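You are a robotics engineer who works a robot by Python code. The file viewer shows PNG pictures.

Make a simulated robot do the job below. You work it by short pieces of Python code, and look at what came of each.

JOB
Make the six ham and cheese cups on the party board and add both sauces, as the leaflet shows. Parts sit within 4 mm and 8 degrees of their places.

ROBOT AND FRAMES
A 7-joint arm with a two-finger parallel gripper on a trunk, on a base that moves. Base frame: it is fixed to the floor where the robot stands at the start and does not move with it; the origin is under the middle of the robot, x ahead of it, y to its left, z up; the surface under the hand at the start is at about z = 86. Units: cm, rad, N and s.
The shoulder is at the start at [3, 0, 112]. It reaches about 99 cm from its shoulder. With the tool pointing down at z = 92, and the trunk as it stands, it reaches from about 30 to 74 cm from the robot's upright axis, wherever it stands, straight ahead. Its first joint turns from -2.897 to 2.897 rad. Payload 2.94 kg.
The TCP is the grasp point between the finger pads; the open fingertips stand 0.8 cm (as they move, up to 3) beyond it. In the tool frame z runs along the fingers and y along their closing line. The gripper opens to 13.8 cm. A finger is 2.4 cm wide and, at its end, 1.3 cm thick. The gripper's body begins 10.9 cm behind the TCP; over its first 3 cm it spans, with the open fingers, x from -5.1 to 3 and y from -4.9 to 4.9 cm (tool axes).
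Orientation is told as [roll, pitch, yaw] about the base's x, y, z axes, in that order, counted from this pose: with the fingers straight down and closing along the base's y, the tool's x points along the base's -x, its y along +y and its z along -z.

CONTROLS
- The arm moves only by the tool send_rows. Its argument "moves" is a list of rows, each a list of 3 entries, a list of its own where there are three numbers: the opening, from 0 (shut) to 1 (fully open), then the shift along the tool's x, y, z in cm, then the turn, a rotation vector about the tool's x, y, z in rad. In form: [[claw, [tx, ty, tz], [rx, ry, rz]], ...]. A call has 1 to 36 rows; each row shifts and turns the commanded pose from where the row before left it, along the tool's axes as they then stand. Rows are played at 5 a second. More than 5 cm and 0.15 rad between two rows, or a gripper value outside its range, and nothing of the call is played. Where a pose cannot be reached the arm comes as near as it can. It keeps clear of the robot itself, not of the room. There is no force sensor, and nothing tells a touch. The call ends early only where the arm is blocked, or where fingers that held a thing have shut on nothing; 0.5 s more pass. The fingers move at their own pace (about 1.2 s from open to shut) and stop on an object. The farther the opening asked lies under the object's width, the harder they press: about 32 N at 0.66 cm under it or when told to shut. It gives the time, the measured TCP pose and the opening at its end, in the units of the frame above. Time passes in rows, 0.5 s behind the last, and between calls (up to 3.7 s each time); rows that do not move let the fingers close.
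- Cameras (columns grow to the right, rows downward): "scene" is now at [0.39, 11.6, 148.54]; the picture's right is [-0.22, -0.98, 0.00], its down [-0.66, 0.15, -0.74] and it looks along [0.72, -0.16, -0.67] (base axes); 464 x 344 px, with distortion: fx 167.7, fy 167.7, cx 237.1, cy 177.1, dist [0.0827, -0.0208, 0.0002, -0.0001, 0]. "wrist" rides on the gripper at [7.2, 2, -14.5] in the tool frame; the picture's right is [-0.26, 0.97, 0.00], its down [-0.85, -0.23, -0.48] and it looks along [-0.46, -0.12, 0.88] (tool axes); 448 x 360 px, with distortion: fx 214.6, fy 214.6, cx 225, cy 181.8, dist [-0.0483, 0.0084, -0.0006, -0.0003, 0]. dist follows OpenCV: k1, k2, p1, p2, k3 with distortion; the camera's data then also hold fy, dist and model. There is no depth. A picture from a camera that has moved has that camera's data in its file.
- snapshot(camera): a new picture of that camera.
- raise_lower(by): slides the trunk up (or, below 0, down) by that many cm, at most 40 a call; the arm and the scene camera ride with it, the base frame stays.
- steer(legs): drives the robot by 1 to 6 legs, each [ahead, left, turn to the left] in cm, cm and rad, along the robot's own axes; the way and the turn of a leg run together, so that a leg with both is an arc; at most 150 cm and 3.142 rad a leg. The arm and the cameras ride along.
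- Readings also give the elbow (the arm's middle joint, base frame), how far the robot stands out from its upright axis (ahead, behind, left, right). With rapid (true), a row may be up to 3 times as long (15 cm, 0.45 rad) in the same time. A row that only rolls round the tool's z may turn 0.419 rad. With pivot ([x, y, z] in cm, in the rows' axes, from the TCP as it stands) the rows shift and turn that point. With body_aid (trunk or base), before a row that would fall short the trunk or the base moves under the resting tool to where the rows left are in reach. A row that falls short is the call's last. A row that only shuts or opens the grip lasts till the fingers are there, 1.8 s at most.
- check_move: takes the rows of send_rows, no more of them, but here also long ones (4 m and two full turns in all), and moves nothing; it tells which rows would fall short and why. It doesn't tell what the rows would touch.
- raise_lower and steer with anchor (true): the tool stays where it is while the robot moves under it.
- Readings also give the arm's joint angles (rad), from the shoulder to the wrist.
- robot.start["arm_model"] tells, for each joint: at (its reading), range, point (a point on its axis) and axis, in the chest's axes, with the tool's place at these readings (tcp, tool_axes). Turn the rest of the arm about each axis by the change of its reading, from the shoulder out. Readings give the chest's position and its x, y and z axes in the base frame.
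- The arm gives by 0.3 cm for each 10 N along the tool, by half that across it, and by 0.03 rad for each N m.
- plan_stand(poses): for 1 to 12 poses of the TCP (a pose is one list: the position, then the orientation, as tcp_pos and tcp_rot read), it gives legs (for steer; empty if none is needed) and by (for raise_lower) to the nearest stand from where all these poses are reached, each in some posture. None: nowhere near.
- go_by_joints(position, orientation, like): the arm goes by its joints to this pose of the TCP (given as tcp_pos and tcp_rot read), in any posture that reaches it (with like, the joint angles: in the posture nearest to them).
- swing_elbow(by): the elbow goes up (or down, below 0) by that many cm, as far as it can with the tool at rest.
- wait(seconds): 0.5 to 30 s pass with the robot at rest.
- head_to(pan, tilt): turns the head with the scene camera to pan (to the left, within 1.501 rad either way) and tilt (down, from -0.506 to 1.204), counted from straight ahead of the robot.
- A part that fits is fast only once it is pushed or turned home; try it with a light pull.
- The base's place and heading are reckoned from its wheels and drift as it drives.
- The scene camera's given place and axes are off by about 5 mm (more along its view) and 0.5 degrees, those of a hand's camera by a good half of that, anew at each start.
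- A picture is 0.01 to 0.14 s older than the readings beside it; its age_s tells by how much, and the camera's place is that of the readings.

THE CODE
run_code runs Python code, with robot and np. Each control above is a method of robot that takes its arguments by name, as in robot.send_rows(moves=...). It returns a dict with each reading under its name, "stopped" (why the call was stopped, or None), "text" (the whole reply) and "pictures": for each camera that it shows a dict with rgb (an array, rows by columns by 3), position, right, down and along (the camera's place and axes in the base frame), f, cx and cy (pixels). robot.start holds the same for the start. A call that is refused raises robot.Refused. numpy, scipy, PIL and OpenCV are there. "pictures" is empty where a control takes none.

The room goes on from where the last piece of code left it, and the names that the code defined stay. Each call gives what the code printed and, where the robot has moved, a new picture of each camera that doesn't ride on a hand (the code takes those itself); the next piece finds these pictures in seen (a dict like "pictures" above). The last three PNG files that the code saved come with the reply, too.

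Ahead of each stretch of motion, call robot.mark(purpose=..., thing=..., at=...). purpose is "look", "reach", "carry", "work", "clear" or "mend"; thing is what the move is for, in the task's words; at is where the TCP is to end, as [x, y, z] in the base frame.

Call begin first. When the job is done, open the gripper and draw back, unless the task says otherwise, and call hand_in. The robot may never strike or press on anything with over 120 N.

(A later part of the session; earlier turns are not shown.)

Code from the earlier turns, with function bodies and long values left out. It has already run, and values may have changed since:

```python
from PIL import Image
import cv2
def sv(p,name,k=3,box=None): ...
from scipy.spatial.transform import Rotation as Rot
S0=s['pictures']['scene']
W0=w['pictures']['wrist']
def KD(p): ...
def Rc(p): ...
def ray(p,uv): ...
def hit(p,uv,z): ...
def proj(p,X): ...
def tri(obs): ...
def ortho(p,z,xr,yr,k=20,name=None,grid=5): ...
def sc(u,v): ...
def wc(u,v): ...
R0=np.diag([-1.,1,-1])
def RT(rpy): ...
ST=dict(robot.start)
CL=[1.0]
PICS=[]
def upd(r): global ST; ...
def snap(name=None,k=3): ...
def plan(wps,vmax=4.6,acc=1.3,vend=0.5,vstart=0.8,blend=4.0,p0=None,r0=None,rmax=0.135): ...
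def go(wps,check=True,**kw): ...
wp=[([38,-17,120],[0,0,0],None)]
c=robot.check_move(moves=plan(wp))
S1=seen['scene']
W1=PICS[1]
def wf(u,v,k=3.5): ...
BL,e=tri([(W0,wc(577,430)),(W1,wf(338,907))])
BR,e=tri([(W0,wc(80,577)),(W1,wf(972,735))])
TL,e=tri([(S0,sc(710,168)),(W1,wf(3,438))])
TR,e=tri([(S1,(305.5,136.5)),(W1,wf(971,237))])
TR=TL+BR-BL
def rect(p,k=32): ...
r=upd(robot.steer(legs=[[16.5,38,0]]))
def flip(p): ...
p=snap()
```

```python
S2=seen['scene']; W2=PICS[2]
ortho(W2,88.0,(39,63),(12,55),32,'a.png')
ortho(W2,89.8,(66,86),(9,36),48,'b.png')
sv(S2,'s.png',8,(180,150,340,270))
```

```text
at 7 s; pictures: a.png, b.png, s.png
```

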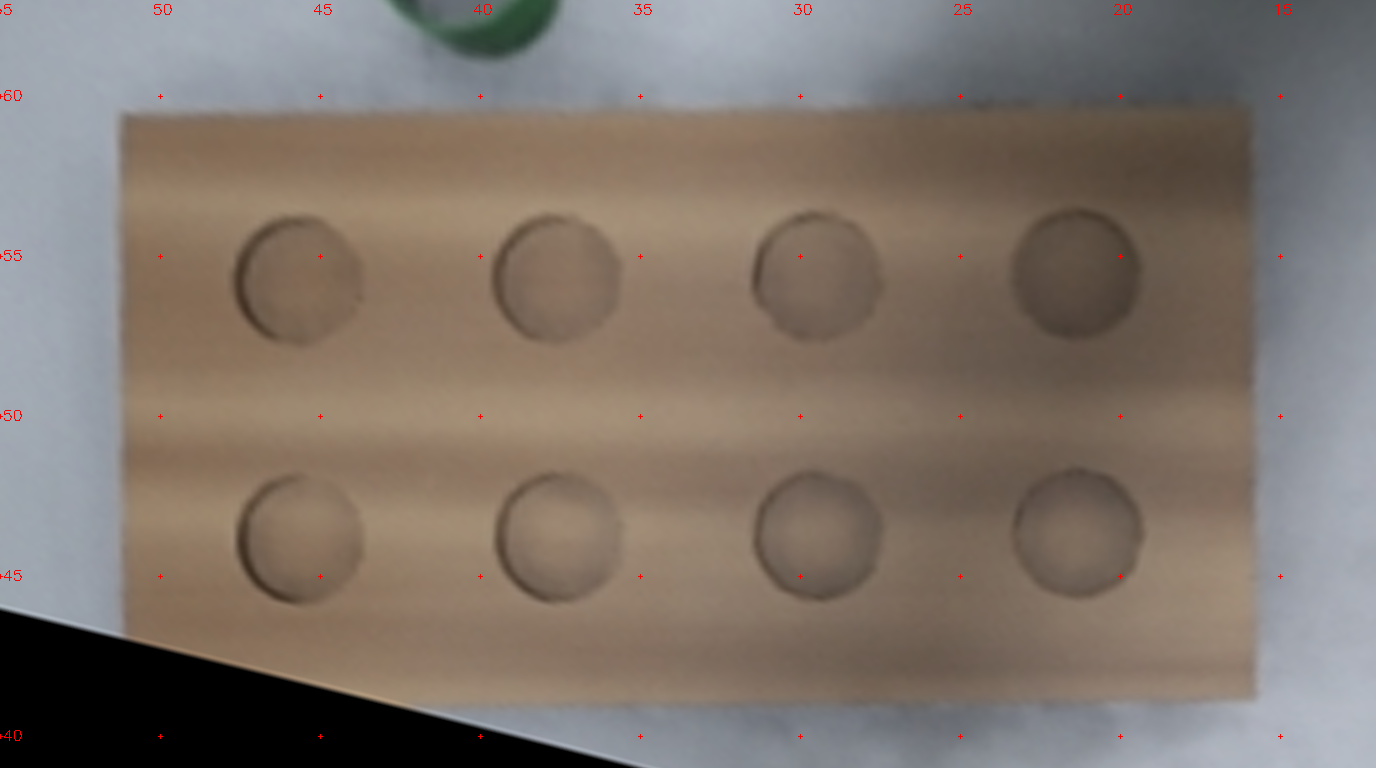

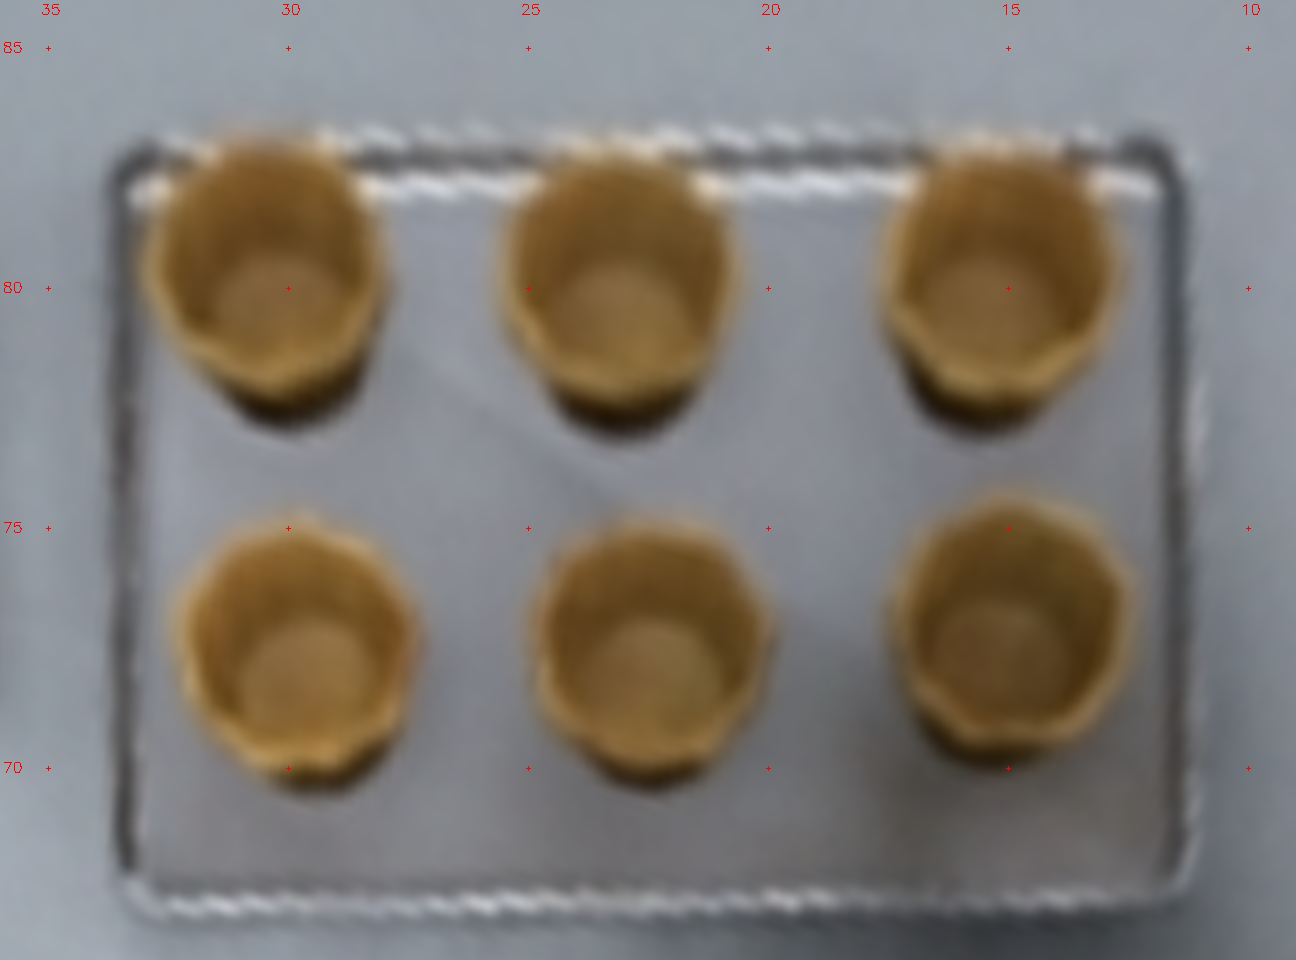

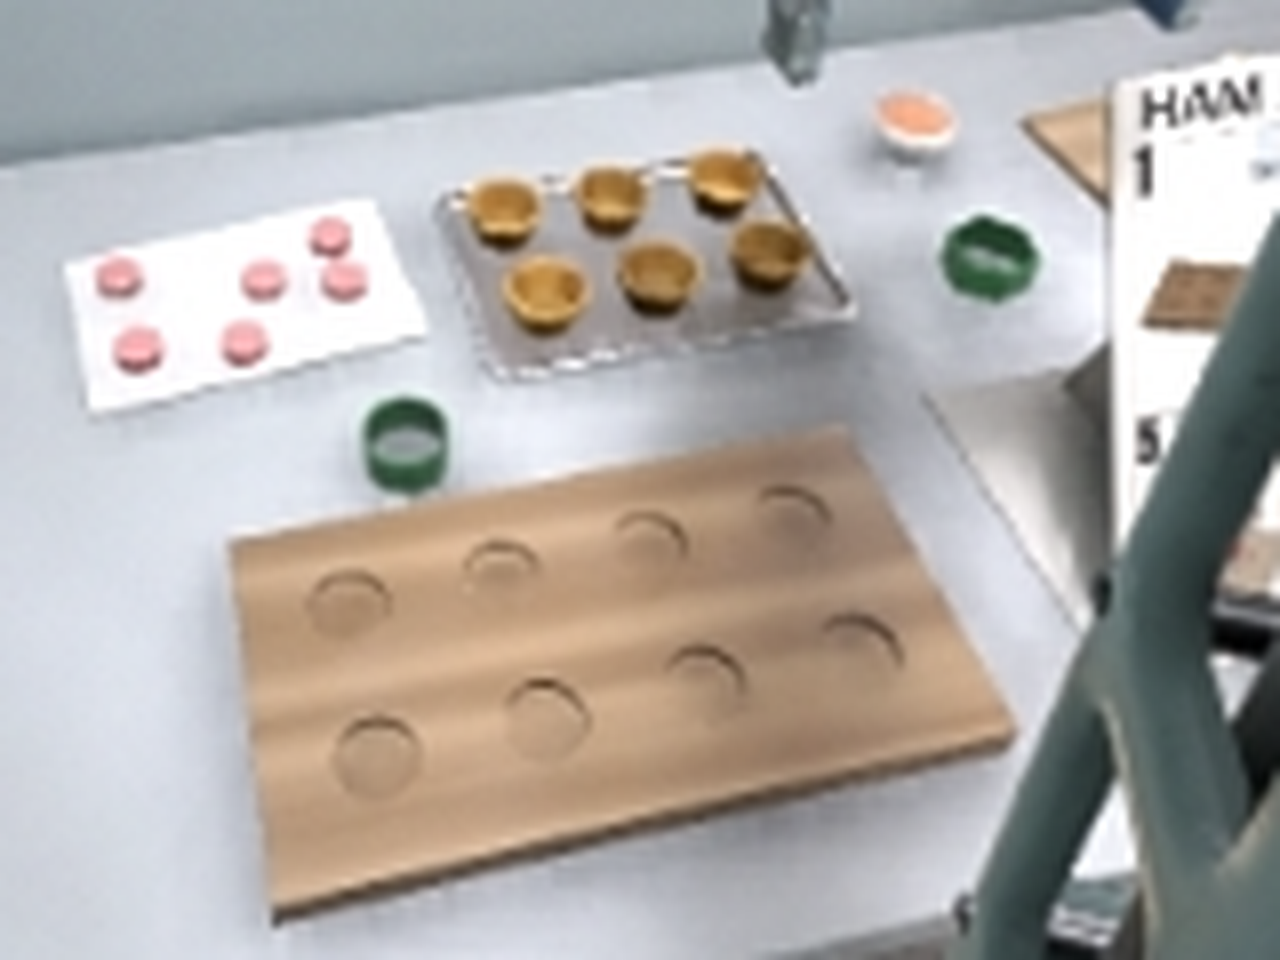

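```python
for p in PICS:
    R=RT(p['rot']); print((p['position']-p['tcp'])@R, np.round(Rc(p)@R,4).tolist())
p=PICS[2];R=RT(p['rot'])
CT=np.mean([(p['position']-p['tcp'])@RT(p['rot']) for p in PICS],0); CR=Rot.from_matrix(np.mean([Rc(p)@RT(p['rot']) for p in PICS],0)).as_matrix()
CAL=np.zeros(6)
def toolcam(p,cal=None):
    cal=CAL if cal is None else cal
    q=dict(p); M=Rot.from_rotvec(cal[3:]).as_matrix()@CR
    q['position']=CT+cal[:3]; q['right'],q['down'],q['along']=M; return q
def view(p,box,k,name=None,curves=(),pts=()):
    """flipped crop; box in flipped px"""
    im=np.array(Image.fromarray(flip(p)).crop(box).resize((int((box[2]-box[0])*k),int((box[3]-box[1])*k)),Image.BICUBIC))
    im=(255*(im/255.)**0.75).astype(np.uint8)
    f=lambda uv:((np.array([447,359])-uv)-np.array(box[:2])+.5)*k-.5
    for c in curves:
        for a in f(c): cv2.circle(im,(int(round(a[0])),int(round(a[1]))),1,(0,255,255),-1)
    for a in (f(np.array(pts)) if len(pts) else []): cv2.drawMarker(im,(int(round(a[0])),int(round(a[1]))),(255,0,0),0,11,1)
    if name: Image.fromarray(im).save(name)
    return im
def unv(box,k,*uv): return np.array([447,359])-((np.array(uv,float)+.5)/k-.5+np.array(box[:2]))
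T=toolcam(W2)
tips=[[sx*1.2,sy*6.895,0.8] for sx in(-1,1) for sy in(-1,1)]
view(W1,(50,125,160,235),10,'a.png',pts=proj(T,tips))
view(W1,(285,70,395,190),10,'b.png',pts=proj(T,tips))
```

```text
[  7.16   2.   -14.46] [[-0.2628, 0.9648, -0.0014], [-0.8479, -0.2316, -0.477], [-0.4606, -0.1243, 0.8789]]
[  7.19   2.01 -14.37] [[-0.2632, 0.9647, -0.0005], [-0.8479, -0.2315, -0.4769], [-0.4602, -0.1252, 0.879]]
[  7.2    2.09 -14.5 ] [[-0.264, 0.9645, -0.0012], [-0.8485, -0.2329, -0.4754], [-0.4589, -0.1245, 0.8797]]
at 7 s; pictures: a.png, b.png
```

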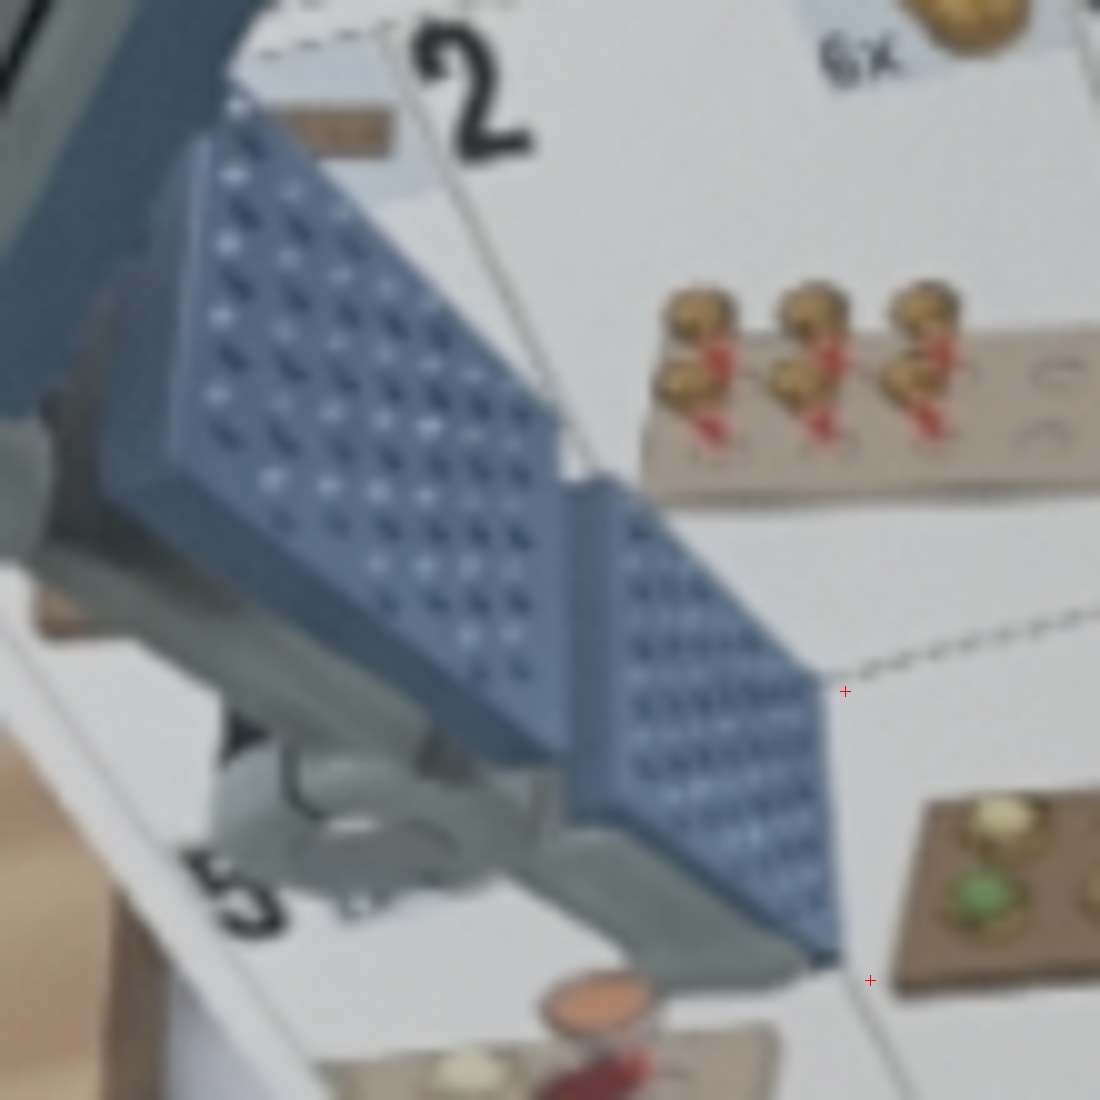

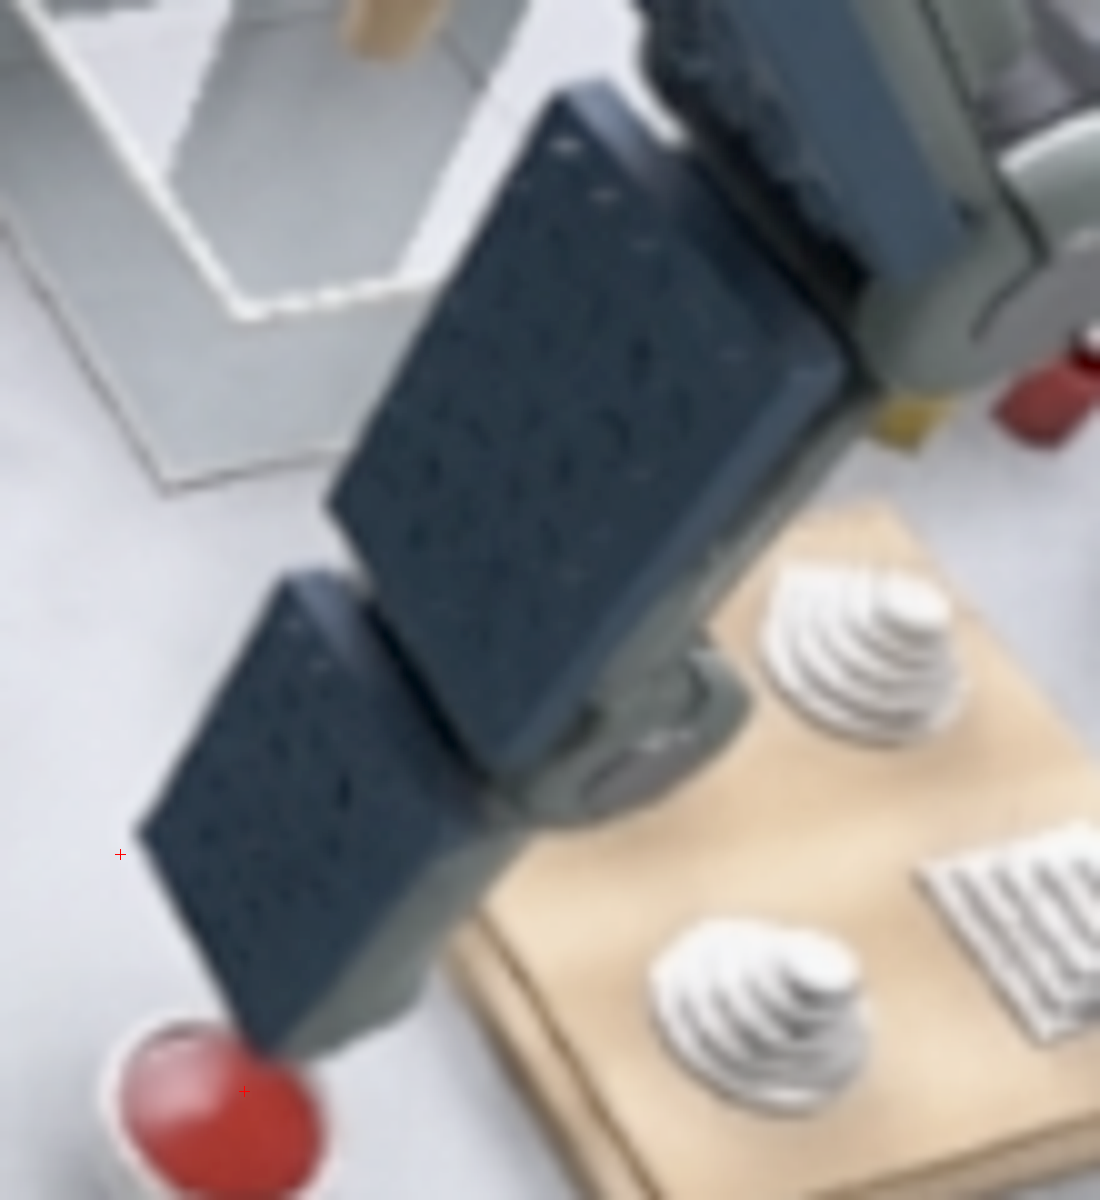

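```python
TIP_OPEN={(-1,1):unv((50,125,160,235),10,822,680),(1,1):unv((50,125,160,235),10,842,962),(-1,-1):unv((285,70,395,190),10,135,832),(1,-1):unv((285,70,395,190),10,262,1060)}
wp=[([69,28.5,106],[0,0,-0.7],7.0),([72.5,29.8,97],[0,0,-0.785],7.0)]
print(robot.check_move(moves=plan(wp))['text'])
robot.mark(purpose='reach',thing='pastry cup 1',at=[72.5,29.8,97])
r=go(wp); print(r['text'])
p=snap(); sv(flip(p),'w.png',3.5)
```

```text
every row is in reach
t 9.5 tcp [72.66, 29.6, 96.99] [-0.004, -0.002, -0.784] w 7.08 stopped None
t: 9.5
tcp_pos: [72.66, 29.6, 96.99]
tcp_rot: [-0.004, -0.002, -0.784]
gripper_width: 7.08
joint angles: [-0.264, 0.661, -0.576, 1.541, 0.389, 1.059, 0.375]
elbow: [42.85, 41.5, 138.57]
joints allow a turn about the tool's z of: [2.967, -4.363]
trunk travel left (down, up): [-34.0, 11.4]
robot x, y, heading: [15.84, 37.33, -0.004]
stands out: [62.3, 28.3, 28.3, 28.3]
chest position: [15.9, 37.08, 111.9]
chest axes: [[1.0, -0.002, 0.0001], [0.002, 1.0, -0.0001], [-0.0001, 0.0001, 1.0]]
head pan, tilt: [-0.223, 0.737]
pic 3
at 9 s; pictures: scene, w.png
```

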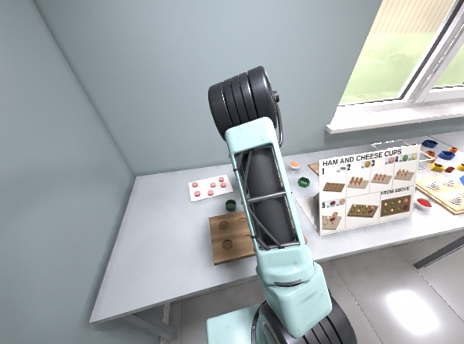

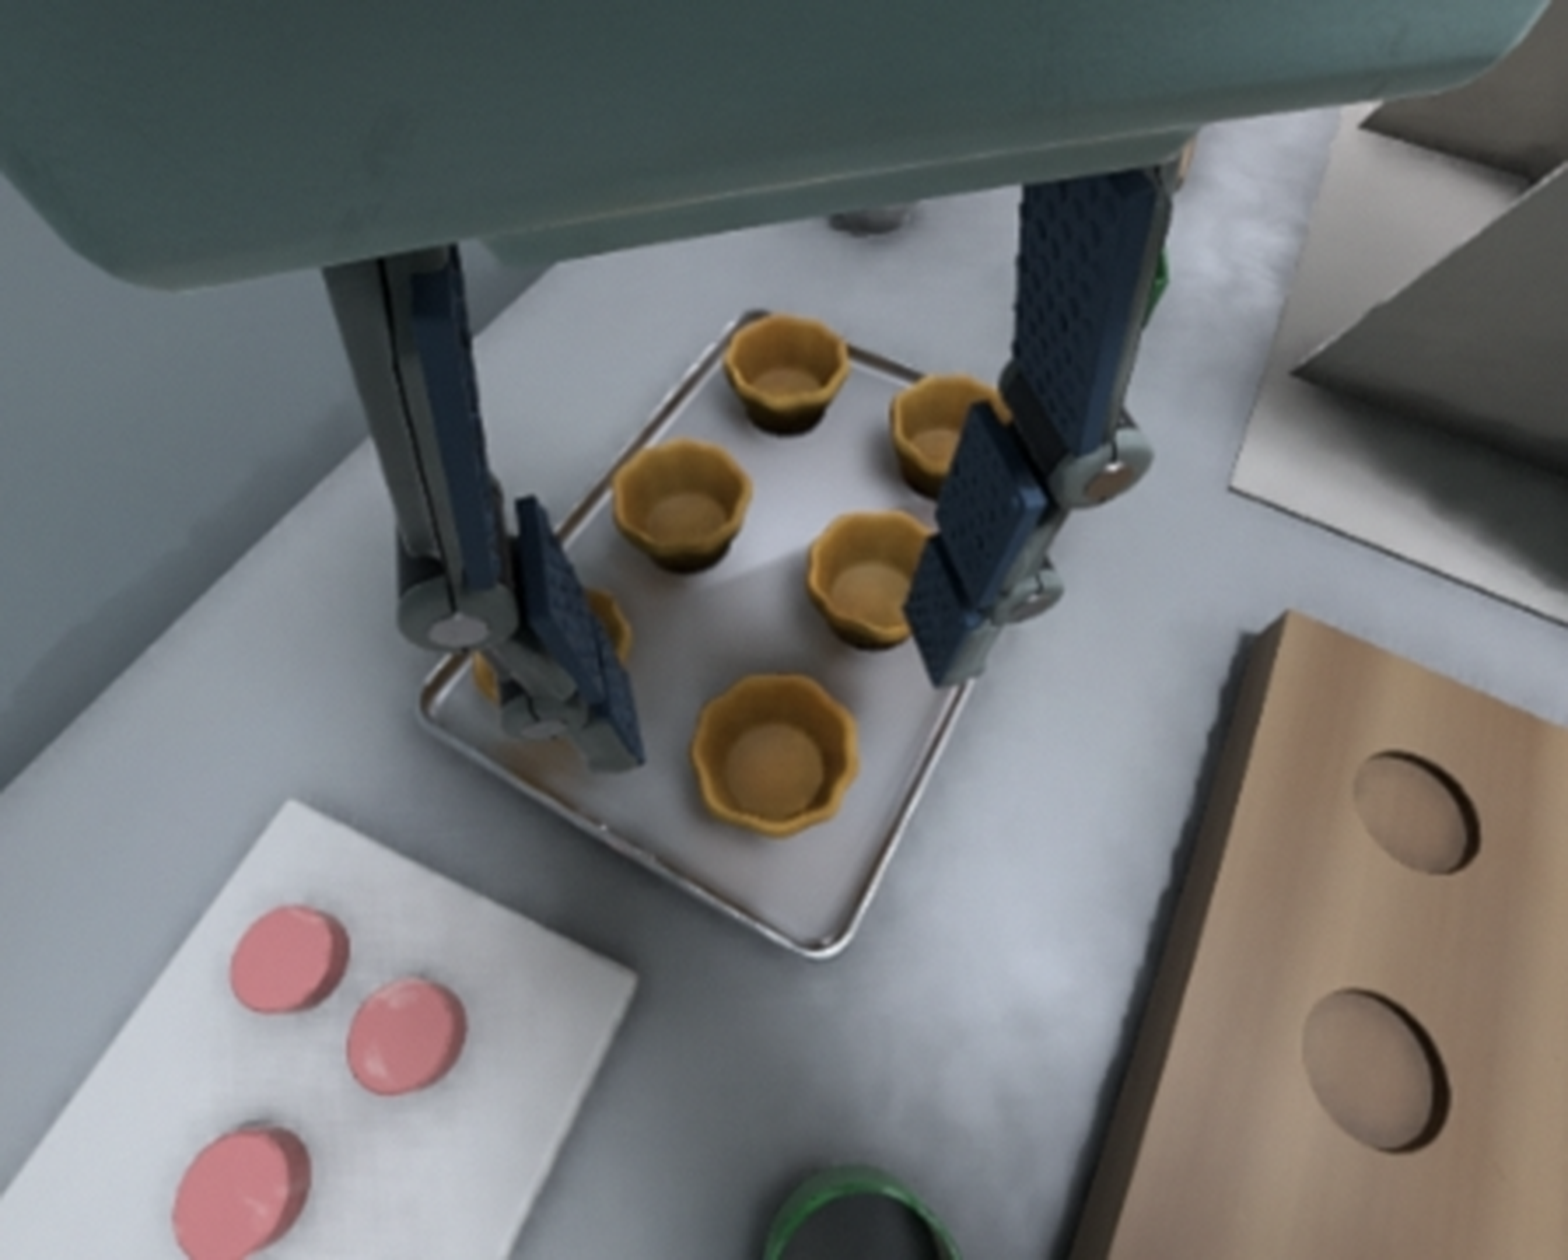

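```python
from scipy.optimize import least_squares
from scipy.ndimage import map_coordinates, gaussian_filter1d
CT=np.mean([(p['position']-p['tcp'])@RT(p['rot']) for p in PICS],0); CR=Rot.from_matrix(np.mean([Rc(p)@RT(p['rot']) for p in PICS],0)).as_matrix()
def toolpose(p):
    R1=RT(p['rot']); R2=CR.T@Rc(p); R=Rot.from_matrix((R1+R2)/2).as_matrix()
    return (p['tcp']+p['position']-R@CT)/2,R
def cam(i,cal=None,d=None):
    p=PICS[i]; cal=CAL if cal is None else cal
    if 'tp' not in p: p['tp']=toolpose(p)
    t,R=p['tp']
    d=p.get('d',np.zeros(6)) if d is None else d
    t=t+d[:3]; R=Rot.from_rotvec(d[3:]).as_matrix()@R
    q=dict(p); q['position']=t+R@(CT+cal[:3]); q['right'],q['down'],q['along']=Rot.from_rotvec(cal[3:]).as_matrix()@CR@R.T; q['t']=t;q['R']=R
    return q
def chan(p,c):
    a=p['rgb'].astype(float)
    if c=='lum': return np.log(a.mean(2)+8)
    if c=='-lum': return -np.log(a.mean(2)+8)
    if c=='cup': return a[...,2]/100      # blue rises outward
    if c=='ham': return -(a[...,0]-a[...,1])/60
    if c=='rb': return -(a[...,0]-a[...,2])/60
def circ(c,r,n=72):
    t=np.linspace(0,2*np.pi,n,endpoint=False); return np.c_[c[0]+r*np.cos(t),c[1]+r*np.sin(t),np.full(n,c[2])]
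def edges(p,c,r,ch,span=0.5,n=72,thr=0.03,it=3,fixr=False,keep=None):
    I=chan(p,ch) if isinstance(ch,str) else ch; c=np.array(c,float)
    for k in range(it):
        t=np.linspace(0,2*np.pi,n,endpoint=False); rr=r+np.linspace(-span,span,61)
        P=np.stack([c[0]+np.outer(np.cos(t),rr),c[1]+np.outer(np.sin(t),rr),np.full((n,61),c[2])],-1)
        uv=proj(p,P.reshape(-1,3)); v=map_coordinates(I,[uv[:,1],uv[:,0]],order=3,mode='nearest').reshape(n,61)
        g=gaussian_filter1d(v,2,axis=1,order=1,mode='nearest')/(rr[1]-rr[0]); j=g.argmax(1); gm=g.max(1)
        E=P[np.arange(n),j]; U=uv.reshape(n,61,2)[np.arange(n),j]
        ok=(gm>thr)&(j>2)&(j<58)&(U[:,0]>1)&(U[:,0]<446)&(U[:,1]>1)&(U[:,1]<358)
        if keep is not None: ok&=keep(E,U,c)
        E=E[ok];U=U[ok]
        f=lambda x: np.hypot(E[:,0]-x[0],E[:,1]-x[1])-(r if fixr else x[2])
        o=least_squares(f,[c[0],c[1],r],loss='cauchy',f_scale=0.07); c[:2]=o.x[:2]; r=r if fixr else o.x[2]; span=max(0.3,span*0.7)
    good=abs(o.fun)<0.2
    return c,r,U[good],float(np.std(o.fun[good]))
REC0={(i,j):np.array([46.2+8.08*i+0.07*j,45.62-8.1*j,88.1]) for i in range(2) for j in range(4)}
CUP0={(0,0):(72.6,29.8),(0,1):(72.6,22.4),(0,2):(73.1,14.9),(1,0):(80.5,30.5),(1,1):(80.4,23.1),(1,2):(80.5,15.1)}
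OBS=[]  # (pic, kind, key, pixels)
def farside(p,ang=0.6):
    def k(E,U,c):
        d=c[:2]-p['position'][:2]; tl=np.linalg.norm(d)/(p['position'][2]-c[2]); d/=np.linalg.norm(d); e=E[:,:2]-c[:2]; e/=np.linalg.norm(e,axis=1)[:,None]
        return (e@d>-0.25/tl)
    return k
cv={2:[],3:[]}
for i,keys in [(2,list(REC0)),(3,[(1,2),(1,3)])]:
    for k in keys:
        c,r,U,e=edges(cam(i),REC0[k],2.0,'lum'); OBS.append((i,'rec',k,U)); cv[i].append(U); print(i,'rec',k,c,round(r,3),len(U),round(e,3))
for i,keys in [(2,list(CUP0)),(3,[(0,0),(0,1),(1,1),(1,2)])]:
    for k in keys:
        c,r,U,e=edges(cam(i),[*CUP0[k],89.8],2.5,'rb',keep=farside(cam(i)),thr=0.5); OBS.append((i,'cup',k,U)); cv[i].append(U); print(i,'cup',k,c,round(r,3),len(U),round(e,3))
for n,a,b in [('board',(815,772),(1290,611)),('foot',(903,719),(1229,488)),('paper1',(439,531),(291,799)),('paper2',(467,673),(638,975))]:
    print(n,*tri([(cam(2),wf(*a)),(cam(3),wf(*b))]))
view(PICS[3],(150,80,300,250),8,'a.png',curves=cv[3],pts=proj(toolcam(PICS[3]),[[sx*1.2,sy*3.54,z] for sx in(-1,1) for sy in(-1,1) for z in (2,3)]))
```

```text
2 rec (0, 0) [46.19 45.49 88.1 ] 1.997 72 0.027
2 rec (0, 1) [46.25 37.43 88.1 ] 2.018 72 0.039
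2 rec (0, 2) [46.3  29.37 88.1 ] 2.019 72 0.031
2 rec (0, 3) [46.38 21.29 88.1 ] 2.033 72 0.022
2 rec (1, 0) [54.23 45.55 88.1 ] 2.002 72 0.034
2 rec (1, 1) [54.29 37.52 88.1 ] 2.013 72 0.028
2 rec (1, 2) [54.37 29.41 88.1 ] 2.028 72 0.038
2 rec (1, 3) [54.46 21.34 88.1 ] 2.025 72 0.023
3 rec (1, 2) [54.08 29.15 88.1 ] 1.986 72 0.016
3 rec (1, 3) [54.13 20.99 88.1 ] 1.978 72 0.023
2 cup (0, 0) [72.59 29.78 89.8 ] 2.543 46 0.039
2 cup (0, 1) [72.72 22.43 89.8 ] 2.517 46 0.042
2 cup (0, 2) [73.12 14.86 89.8 ] 2.564 45 0.045
2 cup (1, 0) [80.66 30.43 89.8 ] 2.535 43 0.055
2 cup (1, 1) [80.42 23.08 89.8 ] 2.527 44 0.064
2 cup (1, 2) [80.53 15.1  89.8 ] 2.52 44 0.049
3 cup (0, 0) [72.75 29.84 89.8 ] 2.51 55 0.053
3 cup (0, 1) [72.81 22.47 89.8 ] 2.496 32 0.045
3 cup (1, 1) [80.54 23.12 89.8 ] 2.516 43 0.066
3 cup (1, 2) [80.67 15.12 89.8 ] 2.535 41 0.053
board [59.55 16.06 88.69] [0.03, 0.03]
foot [62.17  8.9  86.26] [0.0, 0.0]
paper1 [86.46 38.69 86.67] [0.08, 0.08]
paper2 [73.15 37.19 87.17] [0.09, 0.09]
at 9 s; pictures: a.png
```

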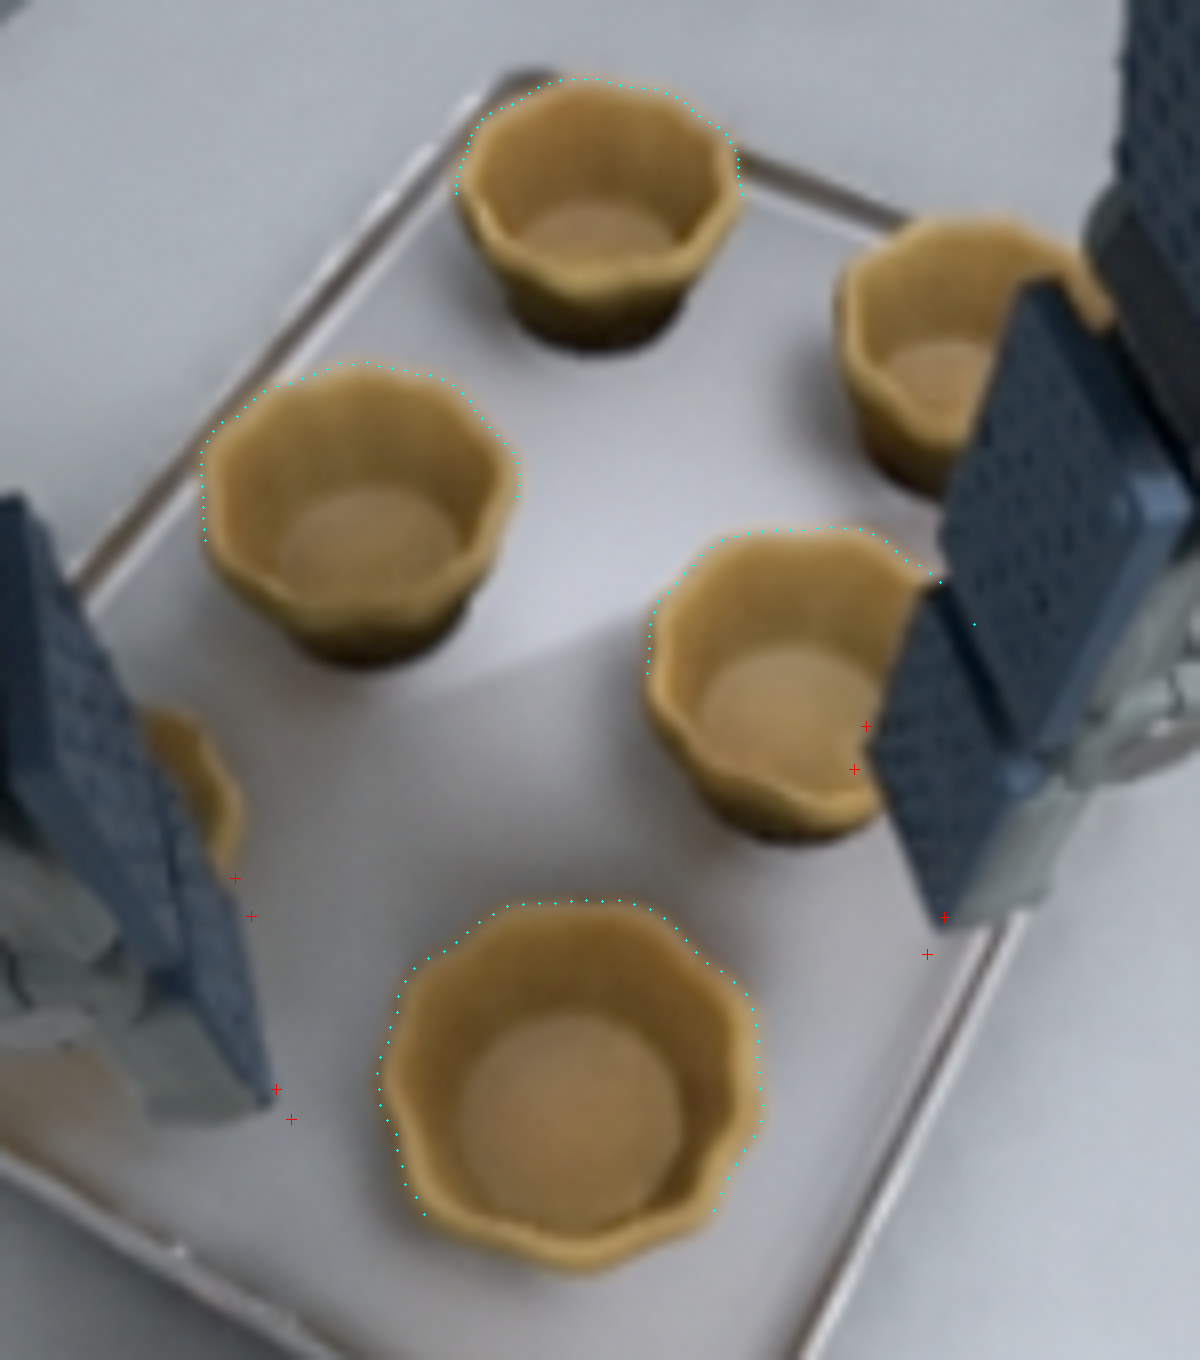

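```python
STAND={0:0,1:0}; CUR=[1]
for i,keys in [(0,[(0,0),(0,1),(0,2),(0,3),(1,2),(1,3)]),(1,[(0,3),(1,3)])]:
    for k in keys:
        c,r,U,e=edges(cam(i),REC0[k]+[0.6,0.8,0.2],2.0,'lum'); OBS.append((i,'rec',k,U)); print(i,'rec',k,c,round(r,3),len(U),round(e,3))
PTS={'bfr':[(2,wf(815,772)),(3,wf(1290,611)),(0,wc(737,615))],'foot':[(2,wf(903,719)),(3,wf(1229,488)),(0,wc(657,648))],
 'p1':[(2,wf(439,531)),(3,wf(291,799)),(0,wc(1030,779))],'p2':[(2,wf(467,673)),(3,wf(638,975)),(0,wc(1016,676))],'bnr':[(0,wc(668,380)),(1,wf(203,970)),(2,wf(919,1095))]}
bx=(150,80,300,250)
TIPS=[(13.79,TIP_OPEN),(7.08,{(1,1):unv(bx,8,274,1104),(-1,-1):unv(bx,8,866,750),(1,-1):unv(bx,8,938,932)})]
SOL={}
def recpos(B,k):
    a=np.array([(k[0]-.5)*B[4],(1.5-k[1])*B[4]]);c,s_=np.cos(B[2]),np.sin(B[2]); return np.array([B[0]+c*a[0]-s_*a[1],B[1]+s_*a[0]+c*a[1],B[3]])
def BA(verbose=True):
    global CAL
    pics=sorted({o[0] for o in OBS}|{i for v in PTS.values() for i,_ in v})
    for i in pics: STAND.setdefault(i,CUR[0])
    V={'cal':CAL,'B':[50.3,33.4,0.008,88.3,8.03,2.0],'tip':[1.17,0.0]}
    for i in pics: V['d',i]=np.zeros(6)
    for s_ in {STAND[i] for i in pics}-{CUR[0]}: V['s',s_]=np.zeros(4)
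    for n,v in PTS.items(): V['p',n]=tri([(cam(i),u) for i,u in v])[0]
    for j,(w_,_) in enumerate(TIPS): V['tz',j]=[0.8 if j==0 else 2.4]
    for i,kind,k,U in OBS:
        if kind!='rec':
            z0,r0=KIND[kind]; V['k',kind]=[z0,r0]
            if ('c',kind,k) not in V:
                E=hit(cam(i),U,z0); V['c',kind,k]=least_squares(lambda x:np.hypot(*(E[:,:2]-x).T)-r0,E[:,:2].mean(0)).x
    names=list(V); sl={};o=0
    for n in names: sl[n]=slice(o,o+len(V[n]));o+=len(V[n])
    x0=np.concatenate([np.array(V[n],float) for n in names])
    K,D=KD(PICS[0]); nrm=lambda U:np.c_[cv2.undistortPointsIter(np.array(U,float).reshape(-1,1,2),K,D,None,None,(3,50,1e-9)).reshape(-1,2),np.ones(len(np.array(U).reshape(-1,2)))]
    NO=[nrm(o[3][::2]) for o in OBS]; NP={n:[(i,nrm(u)[0]) for i,u in v] for n,v in PTS.items()}
    def res(x,rep=False):
        g=lambda n:x[sl[n]]; cal=g('cal'); out=[cal/np.r_[[.3]*3,[.005]*3]]; C={}
        for i in pics:
            q=cam(i,cal,g(('d',i))); o_=q['position'];M=Rc(q); out.append(g(('d',i))/np.r_[[.04]*3,[.0012]*3])
            if STAND[i]!=CUR[0]:
                s_=g(('s',STAND[i])); Z=Rot.from_rotvec([0,0,s_[3]]).as_matrix(); o_=Z@(o_-[50,30,0])+[50,30,0]+s_[:3]; M=M@Z.T
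            C[i]=(o_,M)
        for n in names:
            if n[0]=='s': out.append(g(n)/[2,2,.05,.03])
        for (i,kind,k,U),N in zip(OBS,NO):
            if kind=='rec': c=recpos(g('B'),k); r=g('B')[5]
            else: c=np.r_[g(('c',kind,k)),g(('k',kind))[0]]; r=g(('k',kind))[1]
            o_,M=C[i]; d=N@M; t=(c[2]-o_[2])/d[:,2]; E=o_+d*t[:,None]; e=np.hypot(*(E[:,:2]-c[:2]).T)-r
            out.append(e/(t/214.6)/(1.3 if kind=='rec' else 2.0))
            if rep and np.sqrt(np.mean(e**2))>0.08: print('  ',i,kind,k,round(float(np.sqrt(np.mean(e**2))),3))
        for n,v in NP.items():
            for i,N in v:
                o_,M=C[i]; c=M@(g(('p',n))-o_); out.append((c[:2]/c[2]-N[:2])*214.6/0.5)
        T=toolcam(PICS[0],cal); tp=g('tip'); out.append([(tp[0]-1.17)/.05,tp[1]/.05,(g(('tz',0))[0]-.75)/.15])
        for j,(w_,d) in enumerate(TIPS):
            for (sx,sy),u in d.items(): out.append((proj(T,[sx*tp[0],sy*(w_/2+tp[1]),g(('tz',j))[0]])[0]-u)/0.6)
        return np.concatenate(out)
    o=least_squares(res,x0,loss='soft_l1'); sd=np.sqrt(np.diag(np.linalg.pinv(o.jac.T@o.jac)))
    for n in names: SOL[n]=o.x[sl[n]].copy()
    CAL=SOL['cal']
    for i in pics: PICS[i]['d']=SOL['d',i]
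    res(o.x,True)
    for n in names:
        if n[0]!='d' and (verbose or n[0] not in 'cp' or n=='cal'): print(n,np.round(SOL[n],4).tolist(),'+-',np.round(sd[sl[n]],3).tolist())
KIND={'cup':(89.8,2.5)}
BA()
```

```text
0 rec (0, 0) [46.71 46.13 88.3 ] 1.981 72 0.033
0 rec (0, 1) [46.8 38.1 88.3] 1.985 72 0.029
0 rec (0, 2) [46.89 30.09 88.3 ] 2.006 72 0.03
0 rec (0, 3) [47.   22.05 88.3 ] 1.995 72 0.043
0 rec (1, 2) [54.92 30.17 88.3 ] 1.982 72 0.034
0 rec (1, 3) [55.02 22.15 88.3 ] 1.991 72 0.039
1 rec (0, 3) [46.9 22.1 88.3] 1.957 72 0.03
1 rec (1, 3) [54.93 22.2  88.3 ] 1.946 72 0.045
cal [-0.0188, -0.0057, 0.2092, -0.0001, 0.001, -0.0024] +- [0.082, 0.042, 0.188, 0.002, 0.002, 0.002]
B [50.3221, 33.2863, 0.0055, 88.3045, 7.9954, 1.9745] +- [0.091, 0.081, 0.003, 0.191, 0.021, 0.01]
tip [1.1566, 0.0636] +- [0.021, 0.054]
('s', 0) [-0.5209, -0.728, 0.015, -0.0035] +- [0.094, 0.096, 0.049, 0.003]
('p', 'bfr') [59.504, 16.018, 88.4096] +- [0.094, 0.101, 0.217]
('p', 'foot') [62.1579, 8.9329, 86.1138] +- [0.104, 0.132, 0.24]
('p', 'p1') [86.6966, 38.6295, 86.2839] +- [0.314, 0.115, 0.47]
('p', 'p2') [73.2534, 37.144, 86.7021] +- [0.101, 0.093, 0.356]
('p', 'bnr') [41.1646, 15.8276, 88.0163] +- [0.131, 0.106, 0.24]
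('tz', 0) [0.7045] +- [0.15]
('tz', 1) [2.6938] +- [0.183]
('k', 'cup') [89.3917, 2.5337] +- [0.247, 0.04]
('c', 'cup', (0, 0)) [72.7769, 29.7624] +- [0.082, 0.092]
('c', 'cup', (0, 1)) [72.8095, 22.3445] +- [0.104, 0.118]
('c', 'cup', (0, 2)) [73.2917, 14.715] +- [0.19, 0.16]
('c', 'cup', (1, 0)) [80.8652, 30.3618] +- [0.203, 0.168]
('c', 'cup', (1, 1)) [80.6261, 22.9757] +- [0.119, 0.118]
('c', 'cup', (1, 2)) [80.7348, 14.8975] +- [0.128, 0.151]
at 9 s; pictures: none, as the robot has not moved
```

```python
def fitz(p,U,cxy,z0,r0):
    o=least_squares(lambda x:np.hypot(*(hit(p,U,x[0])[:,:2]-cxy).T)-x[1],[z0,r0]); return o.x,np.std(o.fun)
p=cam(3); U=lambda L:np.array([unv(bx,8,*a) for a in L])
print('floor',fitz(p,U([(460,1115),(490,1045),(570,1013),(650,1045),(683,1115),(660,1185),(485,1185)]),SOL['c','cup',(0,0)],87,1.5))
print('floor',fitz(p,U([(275,550),(305,505),(368,485),(430,503),(462,550)]),SOL['c','cup',(1,1)],87,1.5))
print('floor',fitz(p,U([(520,237),(555,208),(597,200),(640,208),(675,237)]),SOL['c','cup',(1,2)],87,1.5))
print('foot',fitz(p,U([(290,642),(330,663),(370,669),(415,659),(455,630)]),SOL['c','cup',(1,1)],86.3,1.7))
print('foot',fitz(p,U([(520,322),(555,346),(595,353),(640,345),(675,320)]),SOL['c','cup',(1,2)],86.3,1.7))
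print('rimtop',fitz(p,U([(470,185),(490,235),(540,268),(595,283),(655,270),(710,235),(732,185),(700,125),(640,95),(580,85),(510,110)]),SOL['c','cup',(1,2)],89.5,2.4))
view(PICS[3],(35,245,165,360),10,'a.png')
ortho(cam(3),87.5,(70,90),(35,55),50,'b.png')
```

```text
floor (array([87.47,  1.58]), np.float64(0.013549500772774335))
floor (array([87.42,  1.59]), np.float64(0.041716928413979185))
floor (array([87.35,  1.61]), np.float64(0.00975744429940847))
foot (array([86.86,  1.86]), np.float64(0.020361230940714365))
foot (array([86.67,  1.75]), np.float64(0.007698291961029663))
rimtop (array([89.3 ,  2.44]), np.float64(0.07102681462961127))
at 9 s; pictures: a.png, b.png
```

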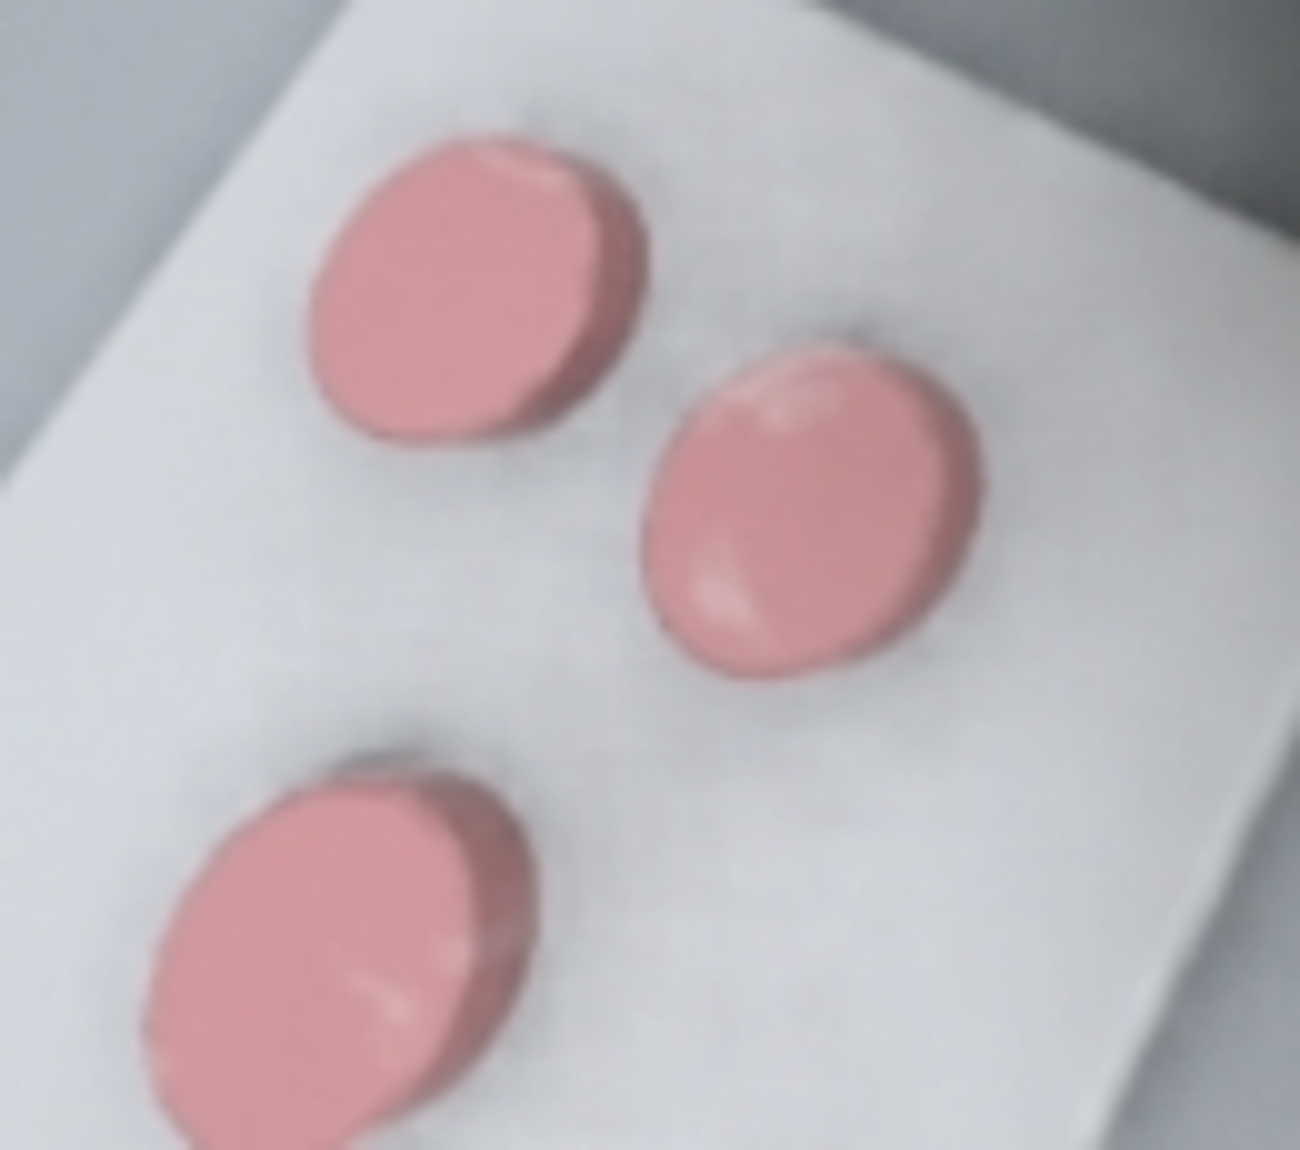

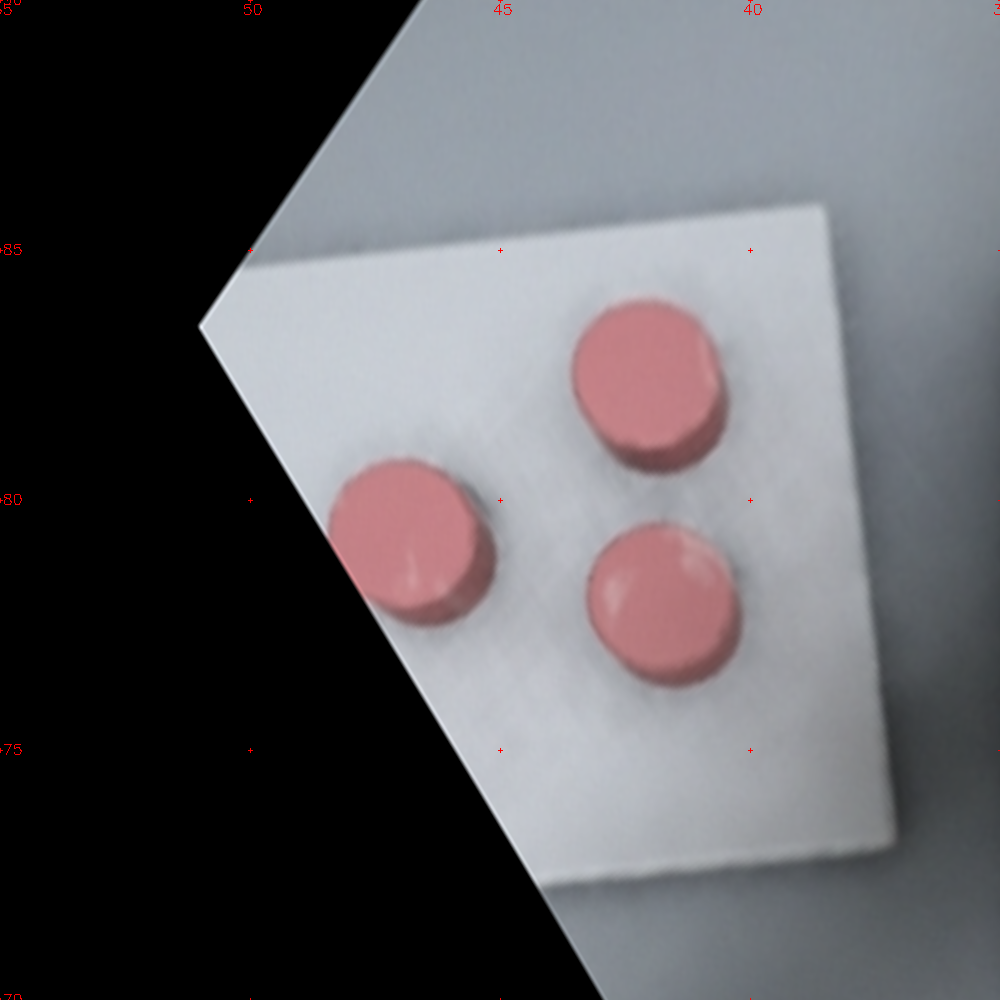

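```python
LOG=[]
CMD=[np.array([72.5,29.8,97]),np.array([0,0,-0.785])]
def now():
    p=PICS[-1]
    if np.allclose(p['tcp'],ST['tcp_pos']):
        t,R=toolpose(p); return t,Rot.from_matrix(R@R0).as_euler('xyz')
    return np.array(ST['tcp_pos'],float),np.array(ST['tcp_rot'],float)
def grip(w,n=1): return [[w/13.8,[0,0,0],[0,0,0]]]*n
MIX=[0.0]
def go(wps,pre=(),post=(),**kw):
    t,e=now(); p0=t+(CMD[0]-t)*MIX[0]; r0=e+(CMD[1]-e)*MIX[0]
    if pre: CL[0]=pre[-1][0]
    rows=list(pre)+plan(wps,p0=p0,r0=r0,**kw)+list(post); assert len(rows)<=36,len(rows)
    c=robot.check_move(moves=rows)['text']
    assert 'every row is in reach' in c,c
    r=robot.send_rows(moves=rows); CL[0]=rows[-1][0]; upd(r)
    prev=np.r_[t-CMD[0],e-CMD[1]]
    CMD[0]=np.array(wps[-1][0],float)
    for w_ in wps:
        if w_[1] is not None: CMD[1]=np.array(w_[1],float)
    snap(); t,e=now(); err=np.r_[t-CMD[0],e-CMD[1]]; LOG.append((prev,err)); print('rows',len(rows),'prev err',np.round(prev,3).tolist(),'err',np.round(err,3).tolist())
    return r
Y=[0,0,-0.785]
c=SOL['c','cup',(0,0)]
robot.mark(purpose='reach',thing='pastry cup 1',at=[c[0],c[1],90.9])
go([([c[0],c[1],90.9],Y,6.2)],post=grip(4.6))
view(PICS[-1],(130,90,320,290),7,'a.png')
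```

```text
t 11.1 tcp [72.64, 30.06, 90.89] [-0.001, 0.005, -0.787] w 5.04 stopped None
pic 4
rows 5 prev err [0.155, -0.154, -0.014, -0.004, -0.003, 0.001] err [-0.085, 0.191, 0.077, 0.002, 0.0, -0.001]
at 11 s; pictures: scene, a.png
```

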